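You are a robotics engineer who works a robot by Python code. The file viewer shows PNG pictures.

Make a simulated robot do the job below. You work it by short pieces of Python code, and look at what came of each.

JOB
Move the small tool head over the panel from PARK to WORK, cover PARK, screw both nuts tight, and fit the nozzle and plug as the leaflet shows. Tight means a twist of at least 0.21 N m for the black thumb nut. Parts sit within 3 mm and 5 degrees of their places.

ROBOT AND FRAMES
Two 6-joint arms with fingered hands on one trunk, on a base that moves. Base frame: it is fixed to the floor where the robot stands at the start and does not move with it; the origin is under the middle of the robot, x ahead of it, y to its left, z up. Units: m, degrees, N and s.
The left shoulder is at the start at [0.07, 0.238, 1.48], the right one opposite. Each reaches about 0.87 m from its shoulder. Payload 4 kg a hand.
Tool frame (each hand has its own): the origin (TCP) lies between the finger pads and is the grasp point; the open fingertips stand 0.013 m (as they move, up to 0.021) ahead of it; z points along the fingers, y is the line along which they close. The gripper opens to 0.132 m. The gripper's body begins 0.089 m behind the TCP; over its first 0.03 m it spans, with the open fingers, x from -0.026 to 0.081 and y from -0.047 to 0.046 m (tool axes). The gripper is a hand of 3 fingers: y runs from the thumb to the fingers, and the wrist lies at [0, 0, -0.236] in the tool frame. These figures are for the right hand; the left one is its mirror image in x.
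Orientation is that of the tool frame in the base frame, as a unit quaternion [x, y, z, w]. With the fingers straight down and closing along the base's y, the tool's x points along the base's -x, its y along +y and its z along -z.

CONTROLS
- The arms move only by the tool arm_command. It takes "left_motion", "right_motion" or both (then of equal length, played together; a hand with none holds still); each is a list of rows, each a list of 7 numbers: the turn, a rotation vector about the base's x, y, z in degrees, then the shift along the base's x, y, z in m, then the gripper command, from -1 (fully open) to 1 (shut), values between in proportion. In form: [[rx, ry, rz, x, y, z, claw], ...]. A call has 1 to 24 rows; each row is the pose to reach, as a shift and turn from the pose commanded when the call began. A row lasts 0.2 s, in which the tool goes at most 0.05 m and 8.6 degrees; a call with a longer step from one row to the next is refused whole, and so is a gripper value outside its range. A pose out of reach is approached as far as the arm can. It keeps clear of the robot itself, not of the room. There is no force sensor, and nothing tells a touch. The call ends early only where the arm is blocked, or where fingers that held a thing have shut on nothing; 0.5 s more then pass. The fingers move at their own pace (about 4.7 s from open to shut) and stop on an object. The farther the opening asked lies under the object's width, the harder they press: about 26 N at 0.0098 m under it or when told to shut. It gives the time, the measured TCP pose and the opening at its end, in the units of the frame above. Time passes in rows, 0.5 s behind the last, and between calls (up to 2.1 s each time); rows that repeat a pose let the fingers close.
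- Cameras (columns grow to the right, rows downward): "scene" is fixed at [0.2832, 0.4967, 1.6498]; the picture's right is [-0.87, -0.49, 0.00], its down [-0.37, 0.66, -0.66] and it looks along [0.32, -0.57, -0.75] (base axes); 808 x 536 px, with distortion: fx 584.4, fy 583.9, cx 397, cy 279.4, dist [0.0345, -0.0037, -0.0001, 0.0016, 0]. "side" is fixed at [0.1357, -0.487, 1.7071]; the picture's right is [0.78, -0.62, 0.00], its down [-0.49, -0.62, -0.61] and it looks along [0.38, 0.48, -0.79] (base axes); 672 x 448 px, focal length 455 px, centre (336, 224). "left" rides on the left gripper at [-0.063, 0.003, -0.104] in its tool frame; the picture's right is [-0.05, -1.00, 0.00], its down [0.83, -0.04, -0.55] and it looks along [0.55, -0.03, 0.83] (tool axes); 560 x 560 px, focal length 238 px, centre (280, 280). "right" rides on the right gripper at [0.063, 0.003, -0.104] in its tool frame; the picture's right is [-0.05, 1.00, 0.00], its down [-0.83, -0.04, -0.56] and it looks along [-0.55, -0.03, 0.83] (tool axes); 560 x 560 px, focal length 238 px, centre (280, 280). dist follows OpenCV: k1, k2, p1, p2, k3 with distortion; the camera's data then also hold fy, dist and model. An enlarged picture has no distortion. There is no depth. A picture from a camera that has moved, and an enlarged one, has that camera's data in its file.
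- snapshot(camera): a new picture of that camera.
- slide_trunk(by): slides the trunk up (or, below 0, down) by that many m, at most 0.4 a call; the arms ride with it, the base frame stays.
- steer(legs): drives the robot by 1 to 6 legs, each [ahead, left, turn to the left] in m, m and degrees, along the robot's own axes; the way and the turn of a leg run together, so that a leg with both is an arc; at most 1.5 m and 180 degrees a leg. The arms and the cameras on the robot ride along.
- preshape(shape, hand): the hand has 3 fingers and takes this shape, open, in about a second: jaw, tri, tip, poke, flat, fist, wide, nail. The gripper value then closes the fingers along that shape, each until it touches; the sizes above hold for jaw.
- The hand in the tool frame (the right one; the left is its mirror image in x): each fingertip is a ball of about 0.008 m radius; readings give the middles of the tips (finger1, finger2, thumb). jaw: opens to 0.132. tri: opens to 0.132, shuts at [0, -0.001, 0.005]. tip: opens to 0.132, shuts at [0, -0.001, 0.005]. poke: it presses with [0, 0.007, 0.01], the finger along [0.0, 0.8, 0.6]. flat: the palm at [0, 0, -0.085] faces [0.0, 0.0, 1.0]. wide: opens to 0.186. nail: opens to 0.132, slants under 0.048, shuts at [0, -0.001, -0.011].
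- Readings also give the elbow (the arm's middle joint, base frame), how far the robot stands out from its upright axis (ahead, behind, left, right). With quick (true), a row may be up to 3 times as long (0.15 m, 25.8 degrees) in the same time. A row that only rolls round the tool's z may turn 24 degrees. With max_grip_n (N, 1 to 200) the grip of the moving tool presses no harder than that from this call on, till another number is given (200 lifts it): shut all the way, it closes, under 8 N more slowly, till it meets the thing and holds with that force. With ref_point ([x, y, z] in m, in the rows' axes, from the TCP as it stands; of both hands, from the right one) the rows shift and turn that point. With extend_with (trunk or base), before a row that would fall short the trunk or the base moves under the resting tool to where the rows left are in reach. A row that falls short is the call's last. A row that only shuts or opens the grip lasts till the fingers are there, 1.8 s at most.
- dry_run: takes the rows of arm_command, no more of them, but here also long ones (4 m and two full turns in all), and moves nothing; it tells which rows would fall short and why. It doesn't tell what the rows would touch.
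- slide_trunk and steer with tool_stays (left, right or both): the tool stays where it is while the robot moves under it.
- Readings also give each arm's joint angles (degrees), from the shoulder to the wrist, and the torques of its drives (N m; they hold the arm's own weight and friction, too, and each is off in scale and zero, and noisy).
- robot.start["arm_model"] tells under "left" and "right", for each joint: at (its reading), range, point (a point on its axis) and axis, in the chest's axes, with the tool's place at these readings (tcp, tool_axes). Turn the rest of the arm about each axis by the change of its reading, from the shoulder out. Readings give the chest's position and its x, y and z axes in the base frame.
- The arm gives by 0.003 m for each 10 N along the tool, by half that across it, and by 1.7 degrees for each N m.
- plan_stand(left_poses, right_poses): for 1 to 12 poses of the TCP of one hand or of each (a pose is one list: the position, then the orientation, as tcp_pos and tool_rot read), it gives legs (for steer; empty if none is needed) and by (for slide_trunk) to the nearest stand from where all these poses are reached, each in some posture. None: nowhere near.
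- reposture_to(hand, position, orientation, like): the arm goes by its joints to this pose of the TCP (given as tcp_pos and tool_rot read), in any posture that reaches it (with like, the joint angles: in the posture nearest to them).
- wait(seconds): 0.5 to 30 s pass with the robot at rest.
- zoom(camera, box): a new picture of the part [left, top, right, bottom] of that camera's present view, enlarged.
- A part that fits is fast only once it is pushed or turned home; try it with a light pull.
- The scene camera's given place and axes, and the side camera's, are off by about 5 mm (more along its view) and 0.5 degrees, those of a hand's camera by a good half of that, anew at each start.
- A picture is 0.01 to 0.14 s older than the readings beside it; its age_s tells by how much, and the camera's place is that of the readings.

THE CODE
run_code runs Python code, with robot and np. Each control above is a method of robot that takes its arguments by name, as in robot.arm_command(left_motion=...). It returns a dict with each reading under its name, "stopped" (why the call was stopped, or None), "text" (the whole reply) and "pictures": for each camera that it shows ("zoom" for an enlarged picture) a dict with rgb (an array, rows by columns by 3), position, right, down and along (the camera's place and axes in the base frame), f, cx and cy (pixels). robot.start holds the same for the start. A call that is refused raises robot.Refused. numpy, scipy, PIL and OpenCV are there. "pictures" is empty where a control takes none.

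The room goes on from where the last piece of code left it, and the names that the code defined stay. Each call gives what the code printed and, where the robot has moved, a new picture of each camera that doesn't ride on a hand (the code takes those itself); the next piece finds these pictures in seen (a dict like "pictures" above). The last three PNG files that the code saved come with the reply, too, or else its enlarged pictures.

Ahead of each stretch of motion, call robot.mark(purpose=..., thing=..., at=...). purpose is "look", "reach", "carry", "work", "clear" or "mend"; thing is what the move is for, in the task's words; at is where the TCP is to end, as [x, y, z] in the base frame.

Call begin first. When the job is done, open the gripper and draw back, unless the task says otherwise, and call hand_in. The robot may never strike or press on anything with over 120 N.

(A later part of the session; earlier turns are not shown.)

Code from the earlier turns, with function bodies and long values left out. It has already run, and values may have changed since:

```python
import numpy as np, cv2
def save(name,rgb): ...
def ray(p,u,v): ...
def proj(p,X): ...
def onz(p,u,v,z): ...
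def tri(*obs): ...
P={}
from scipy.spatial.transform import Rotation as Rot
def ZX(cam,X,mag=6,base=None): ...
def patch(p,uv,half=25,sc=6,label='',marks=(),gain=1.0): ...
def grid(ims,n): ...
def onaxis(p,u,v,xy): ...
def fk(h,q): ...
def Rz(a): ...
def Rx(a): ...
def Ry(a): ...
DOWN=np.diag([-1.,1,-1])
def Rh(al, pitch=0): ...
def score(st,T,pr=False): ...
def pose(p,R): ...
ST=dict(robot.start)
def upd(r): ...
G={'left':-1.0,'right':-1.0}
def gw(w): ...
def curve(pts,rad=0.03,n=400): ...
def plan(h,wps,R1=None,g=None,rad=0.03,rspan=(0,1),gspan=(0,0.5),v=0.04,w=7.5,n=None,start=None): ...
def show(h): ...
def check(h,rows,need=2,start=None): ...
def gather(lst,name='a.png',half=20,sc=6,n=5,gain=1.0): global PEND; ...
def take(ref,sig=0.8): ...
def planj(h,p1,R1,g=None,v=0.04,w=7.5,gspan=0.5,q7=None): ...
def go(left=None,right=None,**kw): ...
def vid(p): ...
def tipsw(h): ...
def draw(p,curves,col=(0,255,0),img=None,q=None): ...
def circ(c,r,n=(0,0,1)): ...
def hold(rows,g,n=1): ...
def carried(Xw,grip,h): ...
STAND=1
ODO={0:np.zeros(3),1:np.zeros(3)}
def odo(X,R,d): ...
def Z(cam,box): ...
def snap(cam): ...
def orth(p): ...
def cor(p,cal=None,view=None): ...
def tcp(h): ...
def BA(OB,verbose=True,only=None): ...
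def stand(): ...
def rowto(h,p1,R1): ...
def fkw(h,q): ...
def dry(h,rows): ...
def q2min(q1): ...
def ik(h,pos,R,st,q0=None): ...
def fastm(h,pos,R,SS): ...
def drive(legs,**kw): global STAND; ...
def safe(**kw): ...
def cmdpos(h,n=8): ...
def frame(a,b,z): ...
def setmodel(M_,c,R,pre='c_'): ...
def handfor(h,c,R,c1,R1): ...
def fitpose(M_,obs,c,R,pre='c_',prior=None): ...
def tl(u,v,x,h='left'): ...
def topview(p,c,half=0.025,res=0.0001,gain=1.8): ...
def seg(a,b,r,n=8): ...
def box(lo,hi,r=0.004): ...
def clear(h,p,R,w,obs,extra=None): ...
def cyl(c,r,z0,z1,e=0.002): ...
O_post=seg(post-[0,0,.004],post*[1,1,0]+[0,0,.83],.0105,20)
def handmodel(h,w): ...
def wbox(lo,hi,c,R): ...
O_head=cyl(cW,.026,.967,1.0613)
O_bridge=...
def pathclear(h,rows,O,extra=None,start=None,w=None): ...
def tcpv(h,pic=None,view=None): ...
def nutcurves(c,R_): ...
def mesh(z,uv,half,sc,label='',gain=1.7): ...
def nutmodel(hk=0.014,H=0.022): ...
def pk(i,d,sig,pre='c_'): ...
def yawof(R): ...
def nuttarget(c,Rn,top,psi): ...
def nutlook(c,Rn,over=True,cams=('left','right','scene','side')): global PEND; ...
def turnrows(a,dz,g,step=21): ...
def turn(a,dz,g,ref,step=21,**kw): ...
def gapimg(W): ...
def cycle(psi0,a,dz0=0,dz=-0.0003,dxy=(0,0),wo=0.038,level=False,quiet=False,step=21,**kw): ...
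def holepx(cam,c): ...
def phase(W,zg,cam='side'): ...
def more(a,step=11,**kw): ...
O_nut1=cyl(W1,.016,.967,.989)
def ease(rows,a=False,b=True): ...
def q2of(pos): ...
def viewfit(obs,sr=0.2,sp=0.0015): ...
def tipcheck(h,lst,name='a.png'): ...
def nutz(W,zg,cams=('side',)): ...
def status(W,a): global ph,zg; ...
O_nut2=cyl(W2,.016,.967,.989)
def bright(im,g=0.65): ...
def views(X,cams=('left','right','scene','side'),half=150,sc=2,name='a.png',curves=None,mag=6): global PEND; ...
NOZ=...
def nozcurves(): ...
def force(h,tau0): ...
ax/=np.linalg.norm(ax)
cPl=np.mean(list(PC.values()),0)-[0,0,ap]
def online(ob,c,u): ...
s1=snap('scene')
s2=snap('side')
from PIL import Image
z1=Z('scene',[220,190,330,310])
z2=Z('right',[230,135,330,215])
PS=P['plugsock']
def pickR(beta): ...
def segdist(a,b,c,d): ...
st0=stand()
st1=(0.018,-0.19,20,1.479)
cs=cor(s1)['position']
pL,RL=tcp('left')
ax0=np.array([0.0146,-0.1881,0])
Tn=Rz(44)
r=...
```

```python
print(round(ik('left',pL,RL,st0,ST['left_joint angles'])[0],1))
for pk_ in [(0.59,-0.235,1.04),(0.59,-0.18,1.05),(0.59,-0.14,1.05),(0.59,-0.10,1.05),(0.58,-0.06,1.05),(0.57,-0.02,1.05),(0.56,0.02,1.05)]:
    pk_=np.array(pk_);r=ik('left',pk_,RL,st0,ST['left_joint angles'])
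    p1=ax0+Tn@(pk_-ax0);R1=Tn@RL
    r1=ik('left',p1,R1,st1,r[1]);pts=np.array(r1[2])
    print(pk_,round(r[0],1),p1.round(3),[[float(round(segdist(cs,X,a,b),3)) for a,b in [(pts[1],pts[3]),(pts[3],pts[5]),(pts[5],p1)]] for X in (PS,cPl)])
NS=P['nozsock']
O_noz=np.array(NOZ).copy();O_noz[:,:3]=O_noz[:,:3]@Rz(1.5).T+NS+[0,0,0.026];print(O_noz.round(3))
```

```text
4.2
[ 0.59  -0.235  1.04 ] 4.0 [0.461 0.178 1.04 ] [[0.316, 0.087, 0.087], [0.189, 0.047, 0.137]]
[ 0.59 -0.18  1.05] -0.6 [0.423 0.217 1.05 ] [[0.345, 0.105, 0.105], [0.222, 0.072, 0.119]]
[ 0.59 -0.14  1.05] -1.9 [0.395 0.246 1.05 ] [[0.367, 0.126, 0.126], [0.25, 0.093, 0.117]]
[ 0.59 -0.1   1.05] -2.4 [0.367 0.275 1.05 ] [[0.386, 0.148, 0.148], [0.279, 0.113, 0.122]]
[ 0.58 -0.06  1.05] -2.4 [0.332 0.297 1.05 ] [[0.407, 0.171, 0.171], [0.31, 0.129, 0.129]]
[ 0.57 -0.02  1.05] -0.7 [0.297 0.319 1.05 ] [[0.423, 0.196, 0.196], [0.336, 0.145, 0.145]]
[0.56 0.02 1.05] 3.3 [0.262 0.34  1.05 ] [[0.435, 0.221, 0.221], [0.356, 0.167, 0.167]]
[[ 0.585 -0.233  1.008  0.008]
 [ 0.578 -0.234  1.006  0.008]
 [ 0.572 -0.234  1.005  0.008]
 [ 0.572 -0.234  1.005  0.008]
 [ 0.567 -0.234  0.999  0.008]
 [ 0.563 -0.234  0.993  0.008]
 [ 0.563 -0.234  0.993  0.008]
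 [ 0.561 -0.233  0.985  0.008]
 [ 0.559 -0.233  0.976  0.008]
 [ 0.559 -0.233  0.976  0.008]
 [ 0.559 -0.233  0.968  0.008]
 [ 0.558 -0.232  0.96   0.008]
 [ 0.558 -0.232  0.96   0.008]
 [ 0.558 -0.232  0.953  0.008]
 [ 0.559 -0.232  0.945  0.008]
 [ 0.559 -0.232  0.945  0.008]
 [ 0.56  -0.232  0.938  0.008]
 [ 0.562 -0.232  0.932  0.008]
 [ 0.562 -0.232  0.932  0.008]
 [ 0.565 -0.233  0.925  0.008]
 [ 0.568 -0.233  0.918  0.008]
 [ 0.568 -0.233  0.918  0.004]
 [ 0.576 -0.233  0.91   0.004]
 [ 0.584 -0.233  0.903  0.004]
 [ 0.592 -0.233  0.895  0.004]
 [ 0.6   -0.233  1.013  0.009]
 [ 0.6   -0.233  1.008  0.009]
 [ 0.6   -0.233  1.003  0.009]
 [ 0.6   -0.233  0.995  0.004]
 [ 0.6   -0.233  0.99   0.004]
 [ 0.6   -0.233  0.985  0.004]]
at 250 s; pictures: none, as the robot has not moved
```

```python
pk_=np.array([0.574,-0.236,1.052]);Rk=Ry(4)@RL
print((pk_-0.236*Rk[:,2]).round(3),(pL-0.236*RL[:,2]).round(3))
g=gw(0.036)
G0=G['left'];G['left']=g
up=plan('left',[pL+[-0.002,0,0.02],pk_],Rk,g,rad=0.01,rspan=(0.3,1),v=0.018)
G['left']=G0
rows=np.vstack([[0,0,0,0,0,-0.001,G0],[0,0,0,0,0,-0.001,g],up])
print(rows.round(3))
pathclear('left',rows,O_head,w=0.036);pathclear('left',rows,O_noz,w=0.036)
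print([round(1000*clear('left',ax0+Rz(a)@(pk_-ax0),Rz(a)@Rk,0.036,np.vstack([O_head,O_noz]))) for a in range(0,12)])
if safe(left=rows):
    robot.mark(purpose='clear',thing='nozzle',at=pk_.tolist())
    go(left=rows)
    print(tcp('left'),ST['left_gripper_width'])
    views(NS+[0,0,0.0],half=150,sc=2)
```

```text
[ 0.603 -0.258  1.285] [ 0.604 -0.257  1.248]
[[ 0.     0.     0.     0.     0.    -0.001  1.   ]
 [ 0.     0.     0.     0.     0.    -0.001  0.455]
 [ 0.     0.     0.    -0.001  0.     0.007  0.455]
 [ 0.     1.143  0.    -0.004 -0.     0.021  0.455]
 [ 0.     3.048  0.    -0.012 -0.001  0.033  0.455]
 [ 0.     4.     0.    -0.016 -0.001  0.039  0.455]]
clear mm [23, 23, 24, 26, 33, 37]
clear mm [9, 9, 10, 13, 21, 26]
[26, 20, 16, 15, 17, 22, 24, 27, 32, 39, 45, 52]
left 6 margins [4, 4, 4, 4, 1, -1] [  30.   -8.    0.   77.  -10. -116.  -62.]
left hand would fall short: row 6 (row 6: joint 5 at its end (1 is at the shoulder); short by 0.005 m and 1.0 degrees; no clear posture reaches the last pose from here; it does with the base 0.0 m ahead and -0.2 to the left; it does with the tool turned by [-10.0, -11.0, 0.0] degrees about the base axes; with extend_with the robot looks for a place from which the rows are in reach)
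left fingertips at the last pose, as now bent (base frame): [[0.563, -0.245, 1.051], [0.587, -0.247, 1.048], [0.574, -0.221, 1.053]]
at 250 s; pictures: scene, side
```

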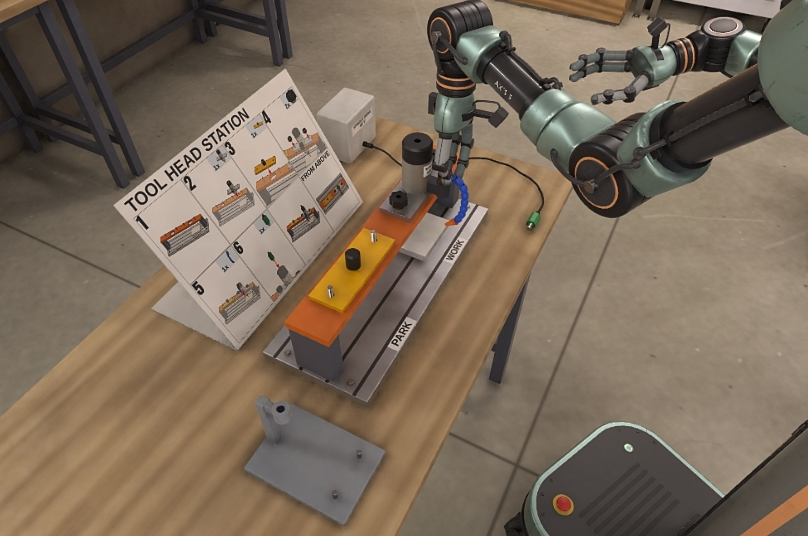

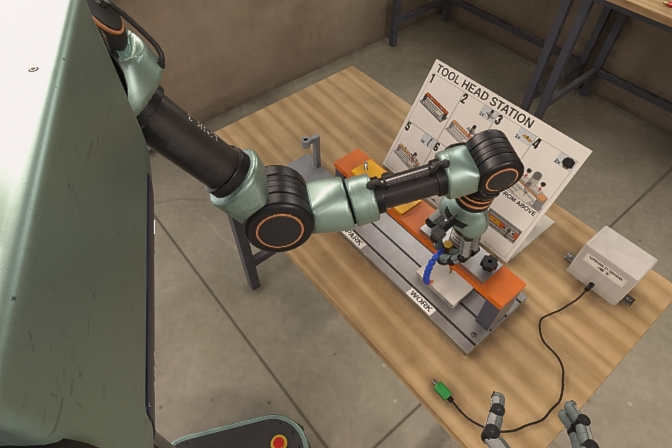

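```python
Oall=np.vstack([O_head,O_noz,O_nut1,O_nut2]);res=[]
for x in (0.565,0.575,0.585):
 for y in (-0.23,-0.21,-0.19,-0.17):
  for z in (1.05,1.06):
   for rx in (0,5,10,15):
    for ry in (-4,0,3):
     p=np.array([x,y,z]);R=Rx(rx)@Ry(ry)@RL
     r=ik('left',p,R,st0,ST['left_joint angles'])
     if r is None or r[0]<2: continue
     c=min(clear('left',ax0+Rz(a)@(p-ax0),Rz(a)@R,0.036,Oall) for a in range(0,6))
     res.append((round(1000*c),round(r[0],1),x,y,z,rx,ry))
res.sort(reverse=True);print(*res[:25],sep='\n')
```

```text
(13, np.float64(2.8), 0.585, -0.21, 1.05, 0, -4)
at 250 s; pictures: none, as the robot has not moved
```

```python
res=[]
for x in (0.565,0.575,0.585):
 for y in (-0.25,-0.235,-0.22,-0.20):
  for z in (1.05,1.06):
   for rx in (-10,-5,0):
    for ry in (-4,0,3):
     p=np.array([x,y,z]);R=Rx(rx)@Ry(ry)@RL
     r=ik('left',p,R,st0,ST['left_joint angles'])
     if r is None or r[0]<1.5: continue
     c=min(clear('left',ax0+Rz(a)@(p-ax0),Rz(a)@R,0.036,Oall) for a in range(0,6))
     res.append((round(1000*c),float(round(r[0],1)),x,y,z,rx,ry,np.round(r[1]).tolist()))
res.sort(reverse=True);print(*res[:30],sep='\n')
```

```text
(33, 1.5, 0.565, -0.2, 1.06, -10, -4, [18.0, -2.0, 0.0, 98.0, 3.0, -113.0, -62.0])
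(32, 2.3, 0.565, -0.22, 1.06, -10, -4, [19.0, -5.0, 0.0, 96.0, -1.0, -113.0, -62.0])
(31, 2.1, 0.565, -0.235, 1.06, -10, -4, [21.0, -7.0, 0.0, 94.0, -3.0, -112.0, -62.0])
(30, 2.2, 0.575, -0.2, 1.06, -10, -4, [20.0, -1.0, 0.0, 96.0, 3.0, -113.0, -62.0])
(29, 3.0, 0.575, -0.22, 1.06, -10, -4, [21.0, -4.0, 0.0, 94.0, 0.0, -112.0, -62.0])
(28, 3.6, 0.575, -0.235, 1.06, -10, -4, [22.0, -6.0, 0.0, 92.0, -2.0, -111.0, -62.0])
(27, 1.8, 0.575, -0.22, 1.06, -5, -4, [23.0, -7.0, 0.0, 91.0, -8.0, -113.0, -64.0])
(26, 2.2, 0.575, -0.25, 1.06, -10, 0, [26.0, -7.0, 0.0, 86.0, -1.0, -113.0, -61.0])
(26, 1.9, 0.575, -0.25, 1.06, -10, -4, [23.0, -8.0, 0.0, 90.0, -4.0, -110.0, -62.0])
(25, 3.2, 0.565, -0.2, 1.05, -10, -4, [17.0, -2.0, 0.0, 97.0, 3.0, -112.0, -62.0])
(23, 4.0, 0.565, -0.22, 1.05, -10, -4, [19.0, -5.0, 0.0, 95.0, -1.0, -111.0, -62.0])
(23, 1.8, 0.565, -0.2, 1.05, -5, -4, [19.0, -5.0, 0.0, 95.0, -6.0, -113.0, -64.0])
(23, 1.5, 0.565, -0.22, 1.05, -10, 0, [21.0, -3.0, 0.0, 91.0, 3.0, -113.0, -61.0])
(22, 2.9, 0.585, -0.2, 1.06, -10, -4, [21.0, -0.0, 0.0, 94.0, 4.0, -112.0, -62.0])
(22, 2.3, 0.565, -0.235, 1.05, -10, 0, [23.0, -5.0, 0.0, 89.0, 1.0, -113.0, -61.0])
(22, 2.0, 0.565, -0.235, 1.05, -10, -4, [20.0, -7.0, 0.0, 93.0, -3.0, -110.0, -62.0])
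(21, 2.8, 0.565, -0.25, 1.05, -10, 0, [24.0, -7.0, 0.0, 87.0, -1.0, -112.0, -61.0])
(21, 1.5, 0.585, -0.2, 1.06, -5, -4, [23.0, -3.0, 0.0, 91.0, -4.0, -113.0, -64.0])
(21, 1.5, 0.565, -0.25, 1.05, -10, 3, [26.0, -6.0, 0.0, 84.0, 1.0, -113.0, -61.0])
(20, 3.9, 0.575, -0.2, 1.05, -10, -4, [19.0, -1.0, 0.0, 95.0, 3.0, -111.0, -62.0])
(20, 3.7, 0.585, -0.22, 1.06, -10, -4, [23.0, -3.0, 0.0, 91.0, 1.0, -111.0, -62.0])
(20, 2.5, 0.585, -0.22, 1.06, -5, -4, [24.0, -6.0, 0.0, 89.0, -7.0, -112.0, -63.0])
(20, 1.5, 0.575, -0.2, 1.05, -10, 0, [22.0, 0.0, 0.0, 91.0, 6.0, -113.0, -61.0])
(19, 4.6, 0.575, -0.22, 1.05, -10, -4, [20.0, -4.0, 0.0, 93.0, 0.0, -110.0, -62.0])
(19, 3.5, 0.575, -0.235, 1.05, -10, -4, [22.0, -6.0, 0.0, 91.0, -2.0, -110.0, -62.0])
(19, 2.3, 0.575, -0.22, 1.05, -10, 0, [23.0, -3.0, 0.0, 89.0, 3.0, -113.0, -61.0])
(19, 1.8, 0.585, -0.22, 1.06, 0, -4, [26.0, -9.0, 0.0, 86.0, -14.0, -113.0, -65.0])
(18, 4.6, 0.585, -0.2, 1.05, -10, -4, [21.0, -0.0, 0.0, 92.0, 4.0, -110.0, -62.0])
(18, 4.4, 0.585, -0.235, 1.06, -10, -4, [24.0, -5.0, 0.0, 90.0, -1.0, -111.0, -62.0])
(18, 3.0, 0.575, -0.235, 1.05, -10, 0, [24.0, -5.0, 0.0, 87.0, 1.0, -112.0, -61.0])
at 250 s; pictures: none, as the robot has not moved
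```

```python
pk_=np.array([0.572,-0.215,1.055]);Rk=Rx(-9)@Ry(-5)@RL
g=gw(0.036)
G0=G['left'];G['left']=g
up=plan('left',[pL+[0.0,-0.002,0.03],pk_],Rk,g,rad=0.012,rspan=(0.25,1),v=0.018)
G['left']=G0
rows=np.vstack([[0,0,0,0,0,0,g],up])
print(rows.round(3))
a=pathclear('left',rows,O_head,w=0.036);b=pathclear('left',rows,O_noz,w=0.036)
print([round(1000*clear('left',ax0+Rz(a_)@(pk_-ax0),Rz(a_)@Rk,0.036,Oall)) for a_ in range(0,12)])
if safe(left=rows) and a>10 and b>5:
    robot.mark(purpose='clear',thing='nozzle',at=pk_.tolist())
    go(left=rows)
    print(tcp('left'),ST['left_gripper_width'])
    views(NS+[0,0,0.0],half=150,sc=2)
```

```text
[[ 0.     0.     0.     0.     0.     0.     0.455]
 [ 0.     0.     0.     0.    -0.     0.007  0.455]
 [-1.499 -0.832  0.065 -0.    -0.001  0.022  0.455]
 [-4.497 -2.495  0.196 -0.006  0.005  0.033  0.455]
 [-7.495 -4.158  0.327 -0.014  0.015  0.039  0.455]
 [-8.994 -4.99   0.393 -0.018  0.02   0.042  0.455]]
clear mm [23, 24, 24, 25, 31, 35]
clear mm [9, 10, 15, 19, 22, 26]
[26, 25, 26, 30, 35, 38, 43, 49, 56, 64, 72, 80]
left 6 margins [4, 4, 4, 4, 4, 4] [  20.   -4.    0.   95.   -2. -111.  -62.]
left [ 0.5737 -0.2137  1.0585] z [ 0.0275 -0.0633 -0.9976] y [ 0.0489 -0.9967  0.0646] w 0.0369 q [20.1, -3.7, 0.0, 94.8, -0.8, -111.8, -62.2] tau [17.64, -0.91, -0.11, 6.03, 0.04, -0.07, 0.02] tips [[-0.0125, 0.0255, 0.005], [0.0126, 0.0264, 0.0051], [-0.0002, -0.0272, 0.0042]]
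(array([ 0.5737, -0.2137,  1.0585]), array([[ 0.9984,  0.0489,  0.0275],
       [ 0.0506, -0.9967, -0.0633],
       [ 0.0243,  0.0646, -0.9976]])) 0.0369
at 252 s; pictures: scene, side, a.png
```

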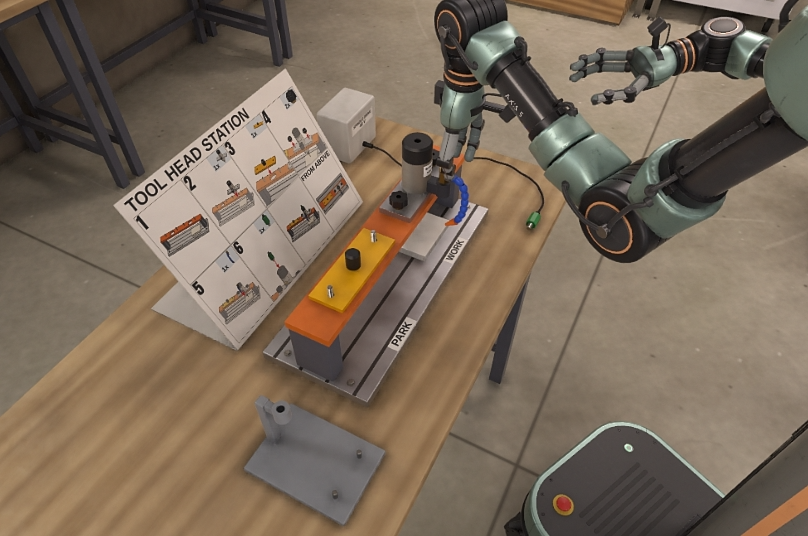

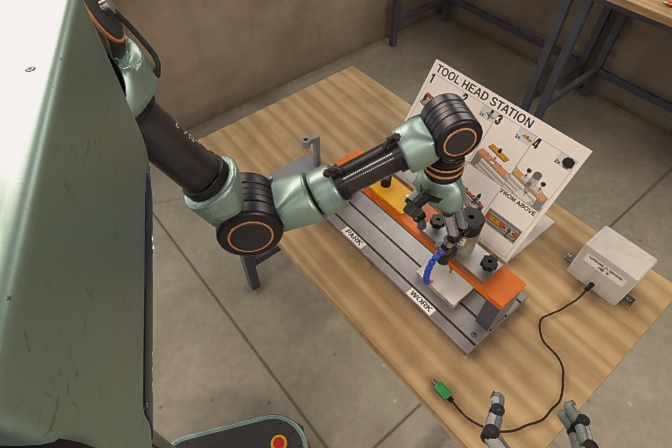

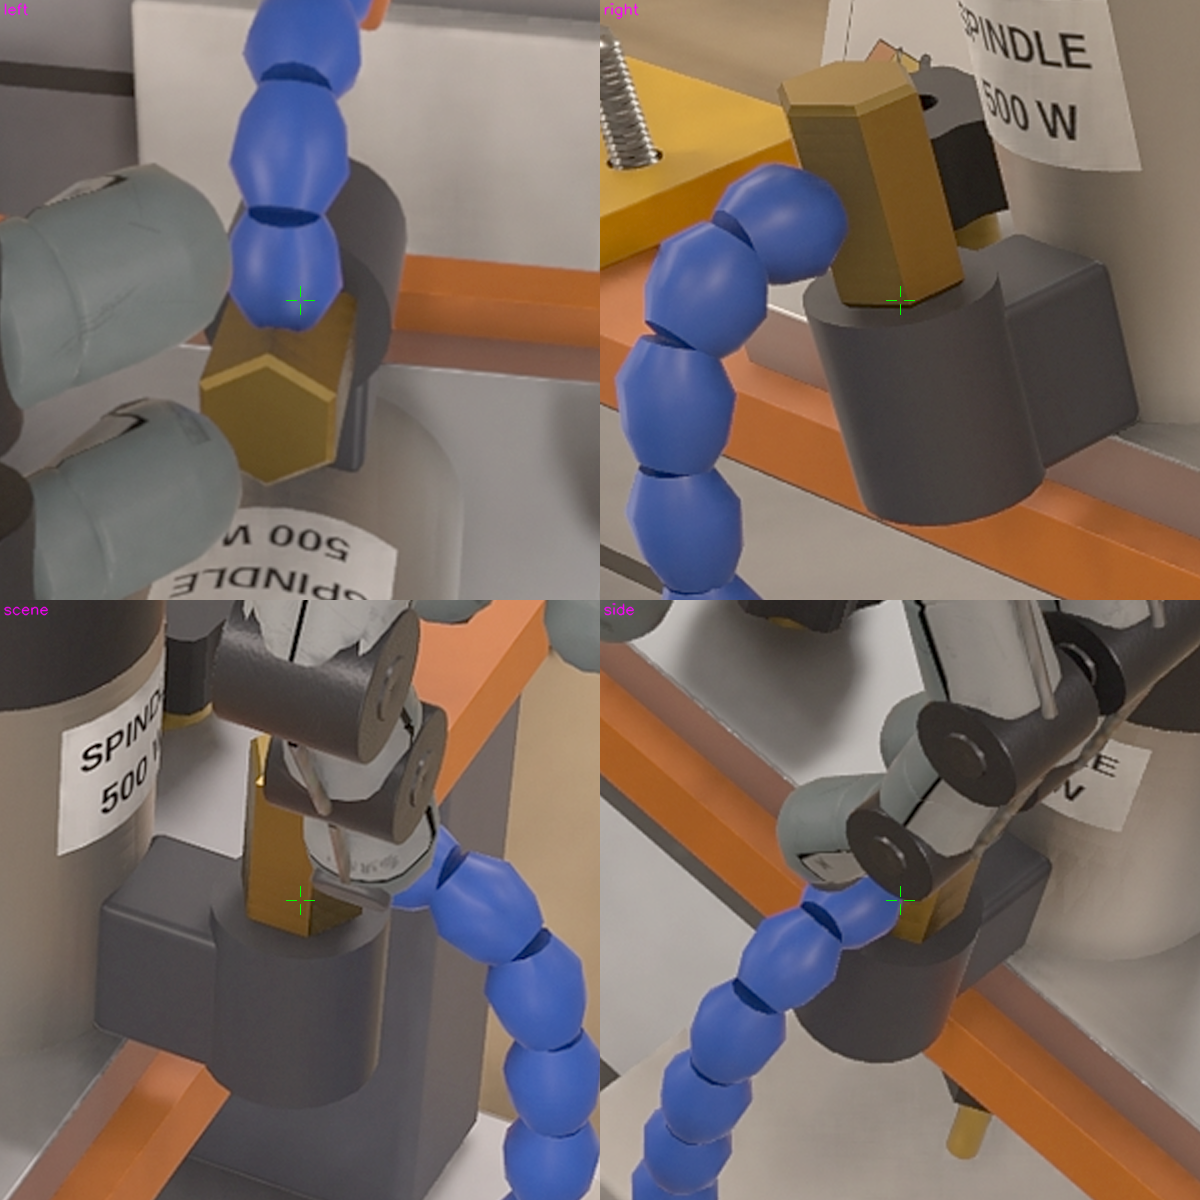

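```python
pR,RR_=tcp('right');q=ST['right_joint angles'];ok=True
for hd in range(-24,26,6):
    r=ik('right',pR,RR_,(0.018,-0.19,hd,1.479),q);q=r[1];print(hd,round(r[0]),np.round(q));ok&=r[0]>3
pL,RL=tcp('left')
cl=[round(1000*clear('left',ax0+Rz(a_)@(pL-ax0),Rz(a_)@RL,0.037,np.vstack([Oall,O_post,O_bridge]))) for a_ in range(0,48,2)];print(cl)
if ok and min(cl)>15:
    robot.mark(purpose='reach',thing='plug',at=(cPl+[0,-0.007,0.0055]).tolist())
    r=drive([[0,0,45]],tool_stays='right')
    print(r['text'])
```

```text
-24 22 [  4.  13.   0.  82.  92. -66.   0.]
-18 30 [ -3.  21.   0.  86. 101. -59.  -0.]
-12 38 [-10.  29.   0.  90. 113. -51.  -4.]
-6 36 [-19.  38.   0.  93. 128. -43. -13.]
0 13 [-30.  47.   0.  95. 151. -37. -29.]
6 -15 [ -42.   56.    0.   97. -179.  -36.  -52.]
12 11 [ -55.   64.    0.   97. -151.  -42.  -73.]
18 -1 [ -67.   70.    0.   97. -133.  -53.  -86.]
24 -11 [ -77.   71.    0.   96. -125.  -62.  -91.]
[28, 29, 35, 44, 57, 73, 86, 91, 91, 90, 87, 87, 92, 100, 111, 116, 122, 128, 134, 142, 151, 163, 177, 192]
at 252 s; pictures: none, as the robot has not moved
```

```python
Rp=Rz(90-0.2)@DOWN;Pg=cPl+[0,-0.007,0.0055];Ph=Pg+[0,0,0.035]
rv=Rot.from_matrix(Rp@RR_.T).as_rotvec();print(np.degrees(rv))
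for s in (0.3,0.4,0.5,0.6,0.7):
  for sp in (0.2,0.4):
    R=Rot.from_rotvec(rv*s).as_matrix()@RR_;p=pR+(Ph-pR)*np.array([sp,sp*0.5,s*0.8]);q=ST['right_joint angles'];o=[]
    for hd in np.linspace(-24,21,6):
        r=ik('right',p,R,(0.018,-0.19,hd,1.479),q);q=r[1];o.append(round(r[0]))
        if hd==-24:q0=q
    print(s,sp,p.round(3),o,np.round(q0),np.round(q))
```

```text
[  40.3522   86.1649 -105.9922]
0.3 0.2 [ 0.458 -0.501  1.023] [10, 22, 35, 28, 13, -3] [ -8.   1.   0.  99.  50. -49.  55.] [ -69.   63.    0.  114.  -81.  -38. -107.]
0.3 0.4 [ 0.461 -0.49   1.023] [7, 19, 32, 29, 14, -1] [ -8.  -2.   0.  99.  48. -49.  54.] [ -67.   60.    0.  115.  -79.  -35. -111.]
0.4 0.2 [ 0.458 -0.501  1.007] [4, 16, 29, 29, 11, 0] [ -8.  -5.   0. 101.  31. -51.  74.] [ -66.   61.    0.  118.  -57.  -36. -120.]
0.4 0.4 [ 0.461 -0.49   1.007] [2, 13, 26, 28, 2, 3] [ -8.  -7.   0. 101.  29. -51.  73.] [ -63.   57.    0.  119.  -54.  -35. -126.]
0.5 0.2 [ 0.458 -0.501  0.991] [-2, 10, 23, 25, -4, 5] [ -7. -11.   0. 101.  15. -55.  91.] [ -61.   59.    0.  120.  -32.  -38. -133.]
0.5 0.4 [ 0.461 -0.49   0.991] [-4, 7, 20, 27, -7, 8] [ -7. -13.   0. 101.  13. -54.  90.] [ -58.   55.    0.  121.  -29.  -38. -140.]
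0.6 0.2 [ 0.458 -0.501  0.975] [-6, 5, 17, 19, -8, 12] [ -4. -15.   0.  98.   1. -60. 106.] [ -54.   56.    0.  121.  -10.  -44. -143.]
0.6 0.4 [ 0.461 -0.49   0.975] [-8, 2, 15, 21, -5, 14] [ -4. -17.   0.  98.  -1. -60. 106.] [ -52.   52.    0.  121.   -8.  -45. -149.]
0.7 0.2 [ 0.458 -0.501  0.959] [-9, 2, 14, 12, -7, 19] [  1. -18.   0.  93.  -9. -67. 122.] [ -47.   54.    0.  119.    8.  -51. -149.]
0.7 0.4 [ 0.461 -0.49   0.959] [-11, -1, 11, 14, -7, 19] [  1. -20.   0.  92. -11. -66. 121.] [ -45.   50.    0.  119.    8.  -53. -153.]
at 252 s; pictures: none, as the robot has not moved
```

```python
cr=[round(1000*clear('right',ax0+Rz(a_)@(pR-ax0),Rz(a_)@RR_,0.073,np.vstack([Oall,O_bridge]))) for a_ in range(0,28,3)];print(cr)
if min(cr)>30:
    robot.mark(purpose='reach',thing='plug',at=Pg.tolist())
    r=drive([[0,0,22]],tool_stays='right')
    if r['stopped'] is None:
        r=drive([[0,0,23]])
    print(r['text'])
```

```text
[238, 211, 184, 159, 137, 119, 108, 94, 74, 48]
None [0.0125, -0.1886, -2.0] [ 0.015 -0.188 -2.131  1.479]
None [0.0135, -0.1883, 20.9] [ 0.016 -0.188 20.822  1.479]
clock: 257.7
left_tcp_pos: [0.4287, 0.1901, 1.0588]
left_tool_rot: [0.913, 0.406, 0.024, 0.024]
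left_gripper_width: 0.0369
left_shape: jaw
left_fingertips: [[-0.0125, 0.0255, 0.005], [0.0126, 0.0264, 0.0051], [-0.0002, -0.0272, 0.0042]]
left_joint angles: [20.3, -3.7, 0.0, 94.6, -0.9, -111.8, -62.2]
left_joint torques: [17.82, -0.99, -0.01, 5.98, -0.02, 0.07, -0.06]
left_elbow: [0.1292, 0.0879, 1.1896]
right_tcp_pos: [0.5487, -0.3127, 1.0717]
right_tool_rot: [0.657, 0.41, 0.539, -0.331]
right_gripper_width: 0.0732
right_shape: jaw
right_fingertips: [[0.0109, 0.0447, 0.0048], [-0.0122, 0.0453, 0.0046], [-0.0004, -0.0457, 0.0038]]
right_joint angles: [-25.6, 44.4, 0.0, 94.7, 142.3, -38.7, -21.6]
right_joint torques: [1.16, 7.47, 0.31, 4.87, 0.34, -0.71, 0.23]
right_elbow: [0.1758, -0.6174, 1.2567]
trunk travel left (down, up): [-0.925, 0.015]
robot x, y, heading: [0.0135, -0.1883, 20.9]
stands out: [0.567, 0.27, 0.294, 0.54]
chest position: [0.0157, -0.1881, 1.4793]
chest axes: [[0.9339, 0.3575, -0.0016], [-0.3575, 0.9339, 0.0014], [0.002, -0.0007, 1.0]]
at 258 s; pictures: scene, side
```

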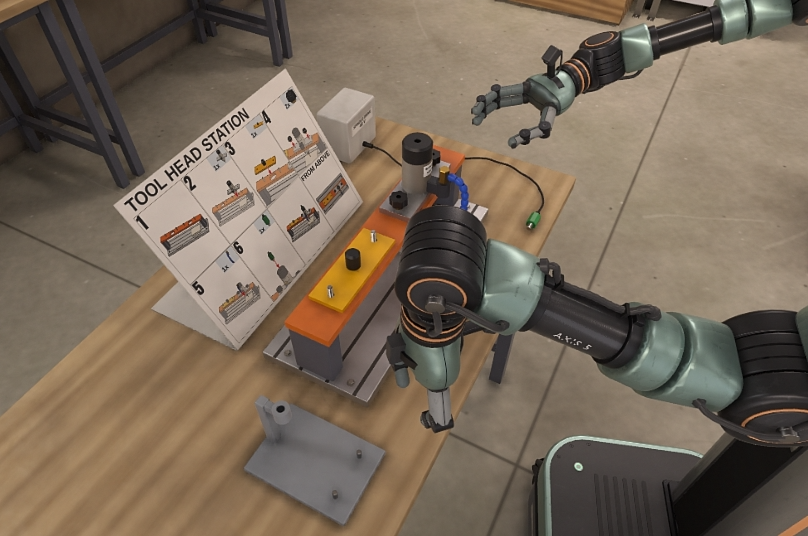

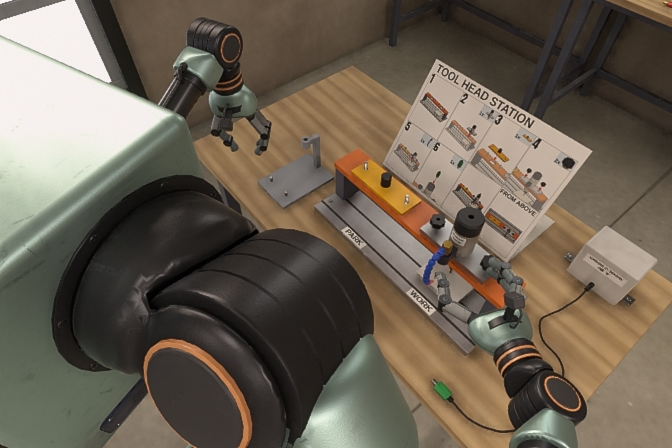

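```python
print(ODO[STAND])
gather([('right',k) for k in ('plugsock','br_nr','br_fr','bolt_nr','studP1','studP2','c_top','c_hp_nr')],n=4)
Image.fromarray(snap('right')['rgb']).resize((1120,1120),Image.LANCZOS).save('b.png')
rows=planj('right',Ph,Rp,gw(0.04));print(rows.round(3));check('right',rows);pathclear('right',rows,np.vstack([Oall,O_bridge]))
```

```text
[ 0.0003  0.0002 -0.0022]
[[  -1.902   -2.645    1.584   -0.003    0.003   -0.003   -0.12 ]
 [  -5.654   -7.934    4.814   -0.01     0.008   -0.008   -0.086]
 [  -9.331  -13.223    8.132   -0.016    0.013   -0.015   -0.053]
 [ -12.927  -18.506   11.543   -0.023    0.017   -0.022   -0.019]
 [ -16.439  -23.782   15.053   -0.029    0.021   -0.029    0.014]
 [ -19.861  -29.047   18.669   -0.036    0.024   -0.036    0.048]
 [ -23.186  -34.295   22.396   -0.042    0.026   -0.044    0.082]
 [ -26.408  -39.524   26.24    -0.047    0.028   -0.053    0.117]
 [ -29.515  -44.729   30.213   -0.053    0.03    -0.061    0.151]
 [ -32.502  -49.904   34.315   -0.058    0.03    -0.07     0.186]
 [ -35.35   -55.041   38.566   -0.063    0.03    -0.079    0.22 ]
 [ -38.053  -60.138   42.964   -0.068    0.03    -0.089    0.256]
 [ -40.592  -65.183   47.525   -0.072    0.029   -0.098    0.291]
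 [ -42.947  -70.168   52.259   -0.076    0.027   -0.107    0.326]
 [ -45.105  -75.085   57.172   -0.08     0.024   -0.117    0.362]
 [ -47.036  -79.919   62.279   -0.083    0.02    -0.126    0.393]
 [ -48.715  -84.658   67.592   -0.085    0.016   -0.135    0.394]
 [ -50.115  -89.286   73.119   -0.087    0.011   -0.144    0.394]
 [ -51.203  -93.786   78.869   -0.089    0.006   -0.152    0.394]
 [ -51.932  -98.133   84.859   -0.09    -0.      -0.16     0.394]
 [ -52.261 -102.303   91.094   -0.091   -0.007   -0.168    0.394]
 [ -52.143 -106.267   97.579   -0.091   -0.015   -0.175    0.394]
 [ -51.521 -109.991  104.317   -0.091   -0.023   -0.181    0.394]
 [ -50.332 -113.435  111.307   -0.091   -0.032   -0.187    0.394]
 [ -48.505 -116.552  118.541   -0.09    -0.041   -0.192    0.394]
 [ -25.143  -64.046   67.067   -0.088   -0.051   -0.196    0.394]
 [  40.038  114.188 -125.525   -0.086   -0.061   -0.199    0.394]
 [  33.762  108.436 -124.345   -0.084   -0.072   -0.201    0.394]
 [  27.394  102.71  -123.164   -0.082   -0.083   -0.201    0.394]
 [  24.174   99.859 -122.573   -0.08    -0.088   -0.201    0.394]]
right 30 margins [25, 28, 32, 36, 40, 44, 44, 44, 45, 45, 45, 45, 44, 43, 42, 42, 41, 40, 39, 39, 38, 37, 36, 35, 35, 26, 27, 22, 17, 14] [ -11.   22.    0.   93.   22.  -81. -158.]
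clear mm [80, 78, 77, 71, 64, 58, 53, 50, 49, 48, 49, 53, 58, 63, 69, 74, 81, 88, 96, 104, 112, 116, 112, 109, 106, 110, 101, 99, 97, 97]
at 258 s; pictures: a.png, b.png
```

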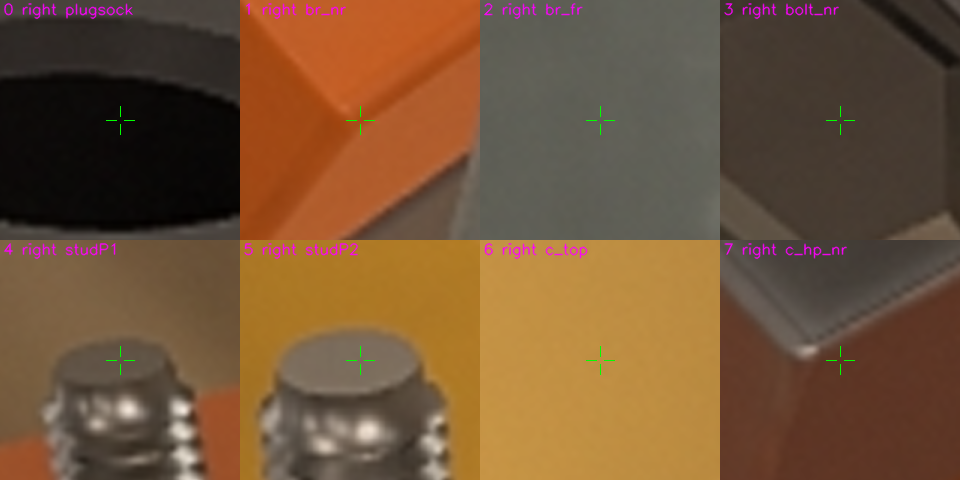

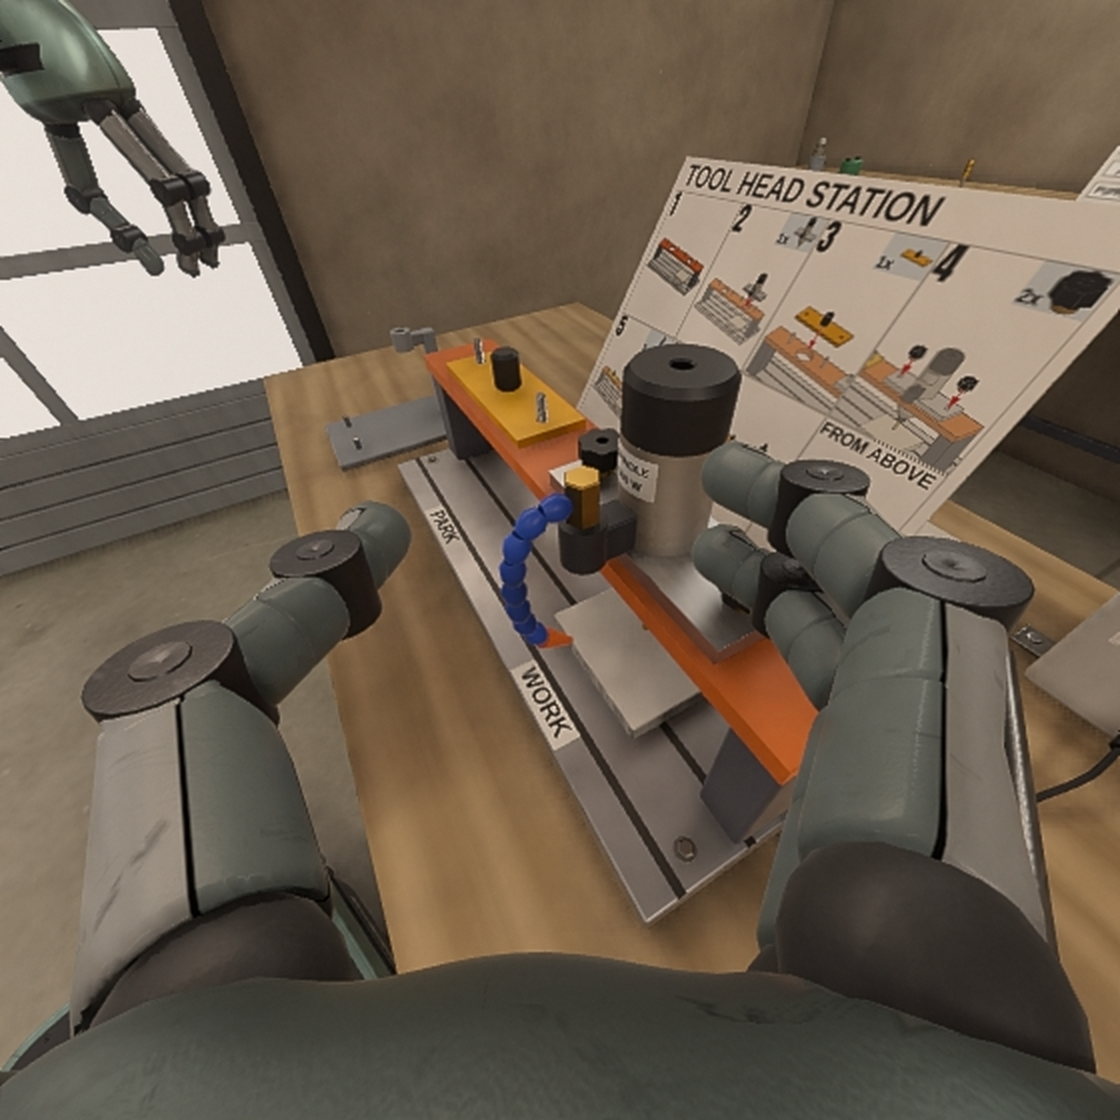

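```python
def qs(h,rows,start=None,q=None):
    p0,R0_=start or tcp(h);q=ST[h+'_joint angles'] if q is None else q
    for r in rows:
        b=ik(h,p0+r[3:6],Rot.from_rotvec(np.radians(r[:3])).as_matrix()@R0_,stand(),q);q=b[1];print(round(b[0]),np.round(q),np.round(b[2][5],3))
rows=plan('right',[Ph+[0,0,0.05],Ph],Rp,gw(0.04),rad=0.04,rspan=(0,0.97),w=8.0)
qs('right',rows);pathclear('right',rows,np.vstack([Oall,O_bridge]));print(safe(right=rows))
```

```text
21 [-27.  43.   0.  95. 143. -36. -20.] [ 0.434 -0.518  1.117]
19 [-30.  43.   0.  98. 145. -29. -18.] [ 0.414 -0.512  1.114]
17 [-33.  42.   0. 101. 147. -23. -15.] [ 0.395 -0.504  1.113]
18 [-35.  41.   0. 104. 146. -16. -10.] [ 0.379 -0.496  1.113]
23 [-37.  40.   0. 106. 141. -10.  -1.] [ 0.364 -0.486  1.115]
28 [-38.  38.   0. 109. 115.  -5.  29.] [ 0.352 -0.476  1.117]
27 [-39.  36.   0. 111.  32.  -5. 117.] [ 0.343 -0.465  1.12 ]
26 [-40.  34.   0. 113.   8. -11. 144.] [ 0.336 -0.454  1.124]
19 [-40.  32.   0. 114.   3. -17. 153.] [ 0.332 -0.444  1.128]
13 [-39.  30.   0. 116.   1. -24. 159.] [ 0.331 -0.433  1.132]
9 [-38.  28.   0. 117.   1. -30. 163.] [ 0.332 -0.424  1.136]
5 [-37.  26.   0. 117.   1. -37. 167.] [ 0.336 -0.416  1.14 ]
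1 [-35.  25.   0. 117.   2. -44. 171.] [ 0.343 -0.409  1.144]
-3 [-33.  24.   0. 117.   3. -50. 175.] [ 0.351 -0.403  1.146]
-7 [-31.  24.   0. 116.   5. -56. 179.] [ 0.361 -0.399  1.148]
-5 [ -29.   23.    0.  115.    7.  -62. -177.] [ 0.374 -0.396  1.147]
-1 [ -26.   23.    0.  112.    9.  -67. -173.] [ 0.388 -0.395  1.145]
3 [ -23.   23.    0.  109.   12.  -71. -169.] [ 0.404 -0.395  1.141]
7 [ -20.   23.    0.  106.   15.  -75. -165.] [ 0.422 -0.396  1.135]
10 [ -16.   23.    0.  101.   18.  -79. -162.] [ 0.442 -0.397  1.127]
14 [ -13.   22.    0.   96.   21.  -82. -158.] [ 0.462 -0.4    1.118]
14 [ -11.   22.    0.   93.   22.  -81. -158.] [ 0.468 -0.402  1.107]
clear mm [82, 84, 84, 82, 83, 85, 86, 89, 93, 98, 106, 107, 106, 107, 108, 111, 113, 108, 103, 99, 95, 97]
right 22 margins [21, 19, 17, 18, 23, 28, 27, 26, 19, 13, 9, 5, 1, -3, -7, -5, -1, 3, 7, 10, 14, 14] [ -11.   22.    0.   93.   22.  -81. -158.]
right hand would fall short: row 7, 8, 9, 10, 11, 12, 14, 15, 16, 17, 18, 19, 20, 21, 22 (row 7: the arm can't take that pose from this posture; short by 0.009 m and 6.0 degrees; another posture of the arm reaches the last pose; with extend_with the robot looks for a place from which the rows are in reach)
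right fingertips at the last pose, as now bent (base frame): [[0.423, -0.412, 0.866], [0.423, -0.388, 0.866], [0.514, -0.401, 0.867]]
False
at 258 s; pictures: scene, side
```

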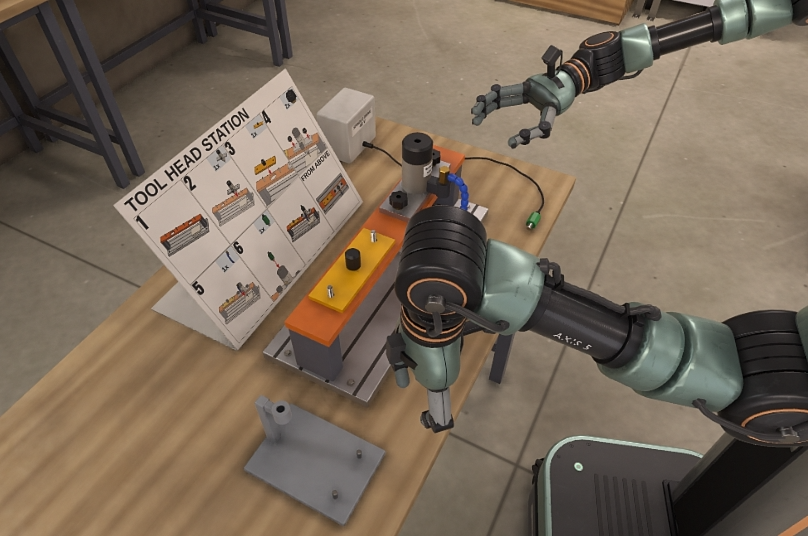

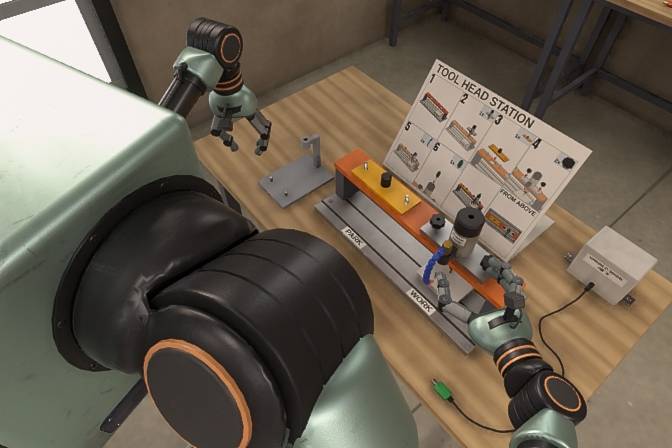

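```python
def planj(h,p1,R1,g=None,v=0.04,w=8.2,gspan=0.5,bump=None,pre=None):
    p0,R0_=tcp(h);st=stand();q0=ik(h,p0,R0_,st,ST[h+'_joint angles'])[1];q1=ik(h,p1,R1,st)[1]
    B=Rz(st[2]);c=np.array([st[0],st[1],st[3]]);u=np.linspace(0,1,200);F=[fk(h,q0+(q1-q0)*s) for s in u]
    Pp=np.array([B@f[0]+c for f in F]);RR=Rot.from_matrix([B@f[1]@R0_.T for f in F])
    if bump is not None: Pp=bump(u,Pp)
    da=np.degrees((RR[1:]*RR[:-1].inv()).magnitude())
    cc=np.r_[0,np.cumsum(np.maximum(np.linalg.norm(np.diff(Pp,axis=0),axis=1)/v,da/w))]
    n=int(np.ceil(cc[-1]+1));wt=np.ones(n);wt[0]=wt[-1]=.5;t=np.cumsum(wt)/wt.sum()*cc[-1]
    g=G[h] if g is None else g
    rv=np.degrees(RR.as_rotvec())
    for i in range(1,len(rv)):
        if np.linalg.norm(rv[i]-rv[i-1])>90: m=np.linalg.norm(rv[i]);rv[i]*=(m-360)/m
    A=np.column_stack([rv,Pp-p0,G[h]+(g-G[h])*np.clip(u/gspan,0,1)])
    return np.stack([np.interp(t,cc,A[:,i]) for i in range(7)],1)
PA=Pg+[0,0,0.04]
def straight(u,Pp): return 0.3*Pp+0.7*(Pp[0]+u[:,None]*(Pp[-1]-Pp[0]))
for dy in (10,15,20,25,30):
    rows=planj('right',PA,Rz(-dy)@Rp,gw(0.04),w=8.45,bump=straight);print(dy,len(rows))
    if len(rows)<=24: break
qs('right',rows);c=pathclear('right',rows,np.vstack([Oall,O_bridge]))
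print(np.linalg.norm(np.diff(rows[:,:3],axis=0),axis=1).round(1))
if safe(right=rows) and c>30:
    robot.mark(purpose='reach',thing='plug',at=Pg.tolist())
    go(right=rows)
    views(cPl,cams=('right','scene','side'),half=200,sc=2,mag=3)
```

```text
10 25
15 25
20 24
24 [-24.  44.   0.  93. 140. -41. -24.] [ 0.447 -0.522  1.118]
28 [-24.  43.   0.  92. 136. -43. -29.] [ 0.452 -0.525  1.116]
31 [-23.  43.   0.  91. 133. -45. -35.] [ 0.456 -0.528  1.116]
35 [-22.  43.   0.  90. 129. -48. -40.] [ 0.46  -0.529  1.115]
38 [-21.  43.   0.  89. 126. -50. -45.] [ 0.464 -0.53   1.115]
42 [-20.  43.   0.  89. 122. -51. -51.] [ 0.468 -0.531  1.116]
46 [-20.  43.   0.  88. 118. -53. -56.] [ 0.471 -0.53   1.117]
47 [-19.  43.   0.  88. 114. -55. -61.] [ 0.475 -0.529  1.118]
48 [-18.  43.   0.  88. 110. -56. -66.] [ 0.478 -0.527  1.12 ]
48 [-18.  42.   0.  88. 105. -58. -70.] [ 0.48  -0.524  1.121]
49 [-17.  42.   0.  88. 100. -59. -75.] [ 0.482 -0.52   1.123]
49 [-17.  41.   0.  89.  95. -60. -80.] [ 0.484 -0.516  1.125]
50 [-16.  41.   0.  89.  90. -62. -84.] [ 0.485 -0.51   1.127]
49 [-16.  40.   0.  90.  85. -63. -89.] [ 0.486 -0.504  1.128]
48 [-15.  39.   0.  91.  79. -65. -93.] [ 0.486 -0.496  1.129]
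47 [-15.  38.   0.  91.  73. -67. -97.] [ 0.486 -0.488  1.13 ]
46 [ -15.   37.    0.   92.   67.  -69. -102.] [ 0.485 -0.479  1.131]
44 [ -14.   35.    0.   93.   61.  -71. -107.] [ 0.484 -0.469  1.13 ]
42 [ -14.   33.    0.   93.   54.  -73. -112.] [ 0.482 -0.458  1.129]
40 [ -13.   31.    0.   94.   48.  -75. -117.] [ 0.48  -0.447  1.127]
38 [ -13.   29.    0.   94.   41.  -77. -123.] [ 0.477 -0.435  1.124]
35 [ -12.   26.    0.   94.   33.  -79. -128.] [ 0.474 -0.422  1.12 ]
33 [ -12.   24.    0.   94.   26.  -81. -134.] [ 0.47  -0.408  1.115]
31 [ -12.   22.    0.   94.   22.  -82. -138.] [ 0.468 -0.402  1.112]
clear mm [82, 82, 83, 83, 79, 76, 73, 71, 71, 71, 74, 78, 83, 88, 94, 101, 109, 113, 111, 109, 106, 104, 103, 103]
[ 8.3  8.3  8.3  8.3  8.3  8.3  8.4  8.4  8.4  8.4  8.4  8.4  8.4  8.4
  8.5  8.6  8.6  8.8  9.   9.2  9.5 10.   5.2]
right 24 margins [24, 28, 31, 35, 38, 42, 46, 47, 48, 48, 49, 49, 50, 49, 48, 47, 46, 44, 42, 40, 38, 35, 33, 31] [ -12.   22.    0.   94.   22.  -82. -138.]
right [ 0.4678 -0.4027  0.876 ] z [ 0.0016  0.0011 -1.    ] y [-0.9387  0.3448 -0.0011] w 0.041 q [-12.2, 22.6, 0.0, 94.8, 22.3, -82.0, -137.1] tau [2.94, 5.2, -0.09, 6.0, -0.04, -0.25, 0.15] tips [[0.0118, 0.0264, 0.0042], [-0.0122, 0.0262, 0.0057], [-0.0005, -0.0294, 0.0043]]
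at 263 s; pictures: scene, side, a.png
```

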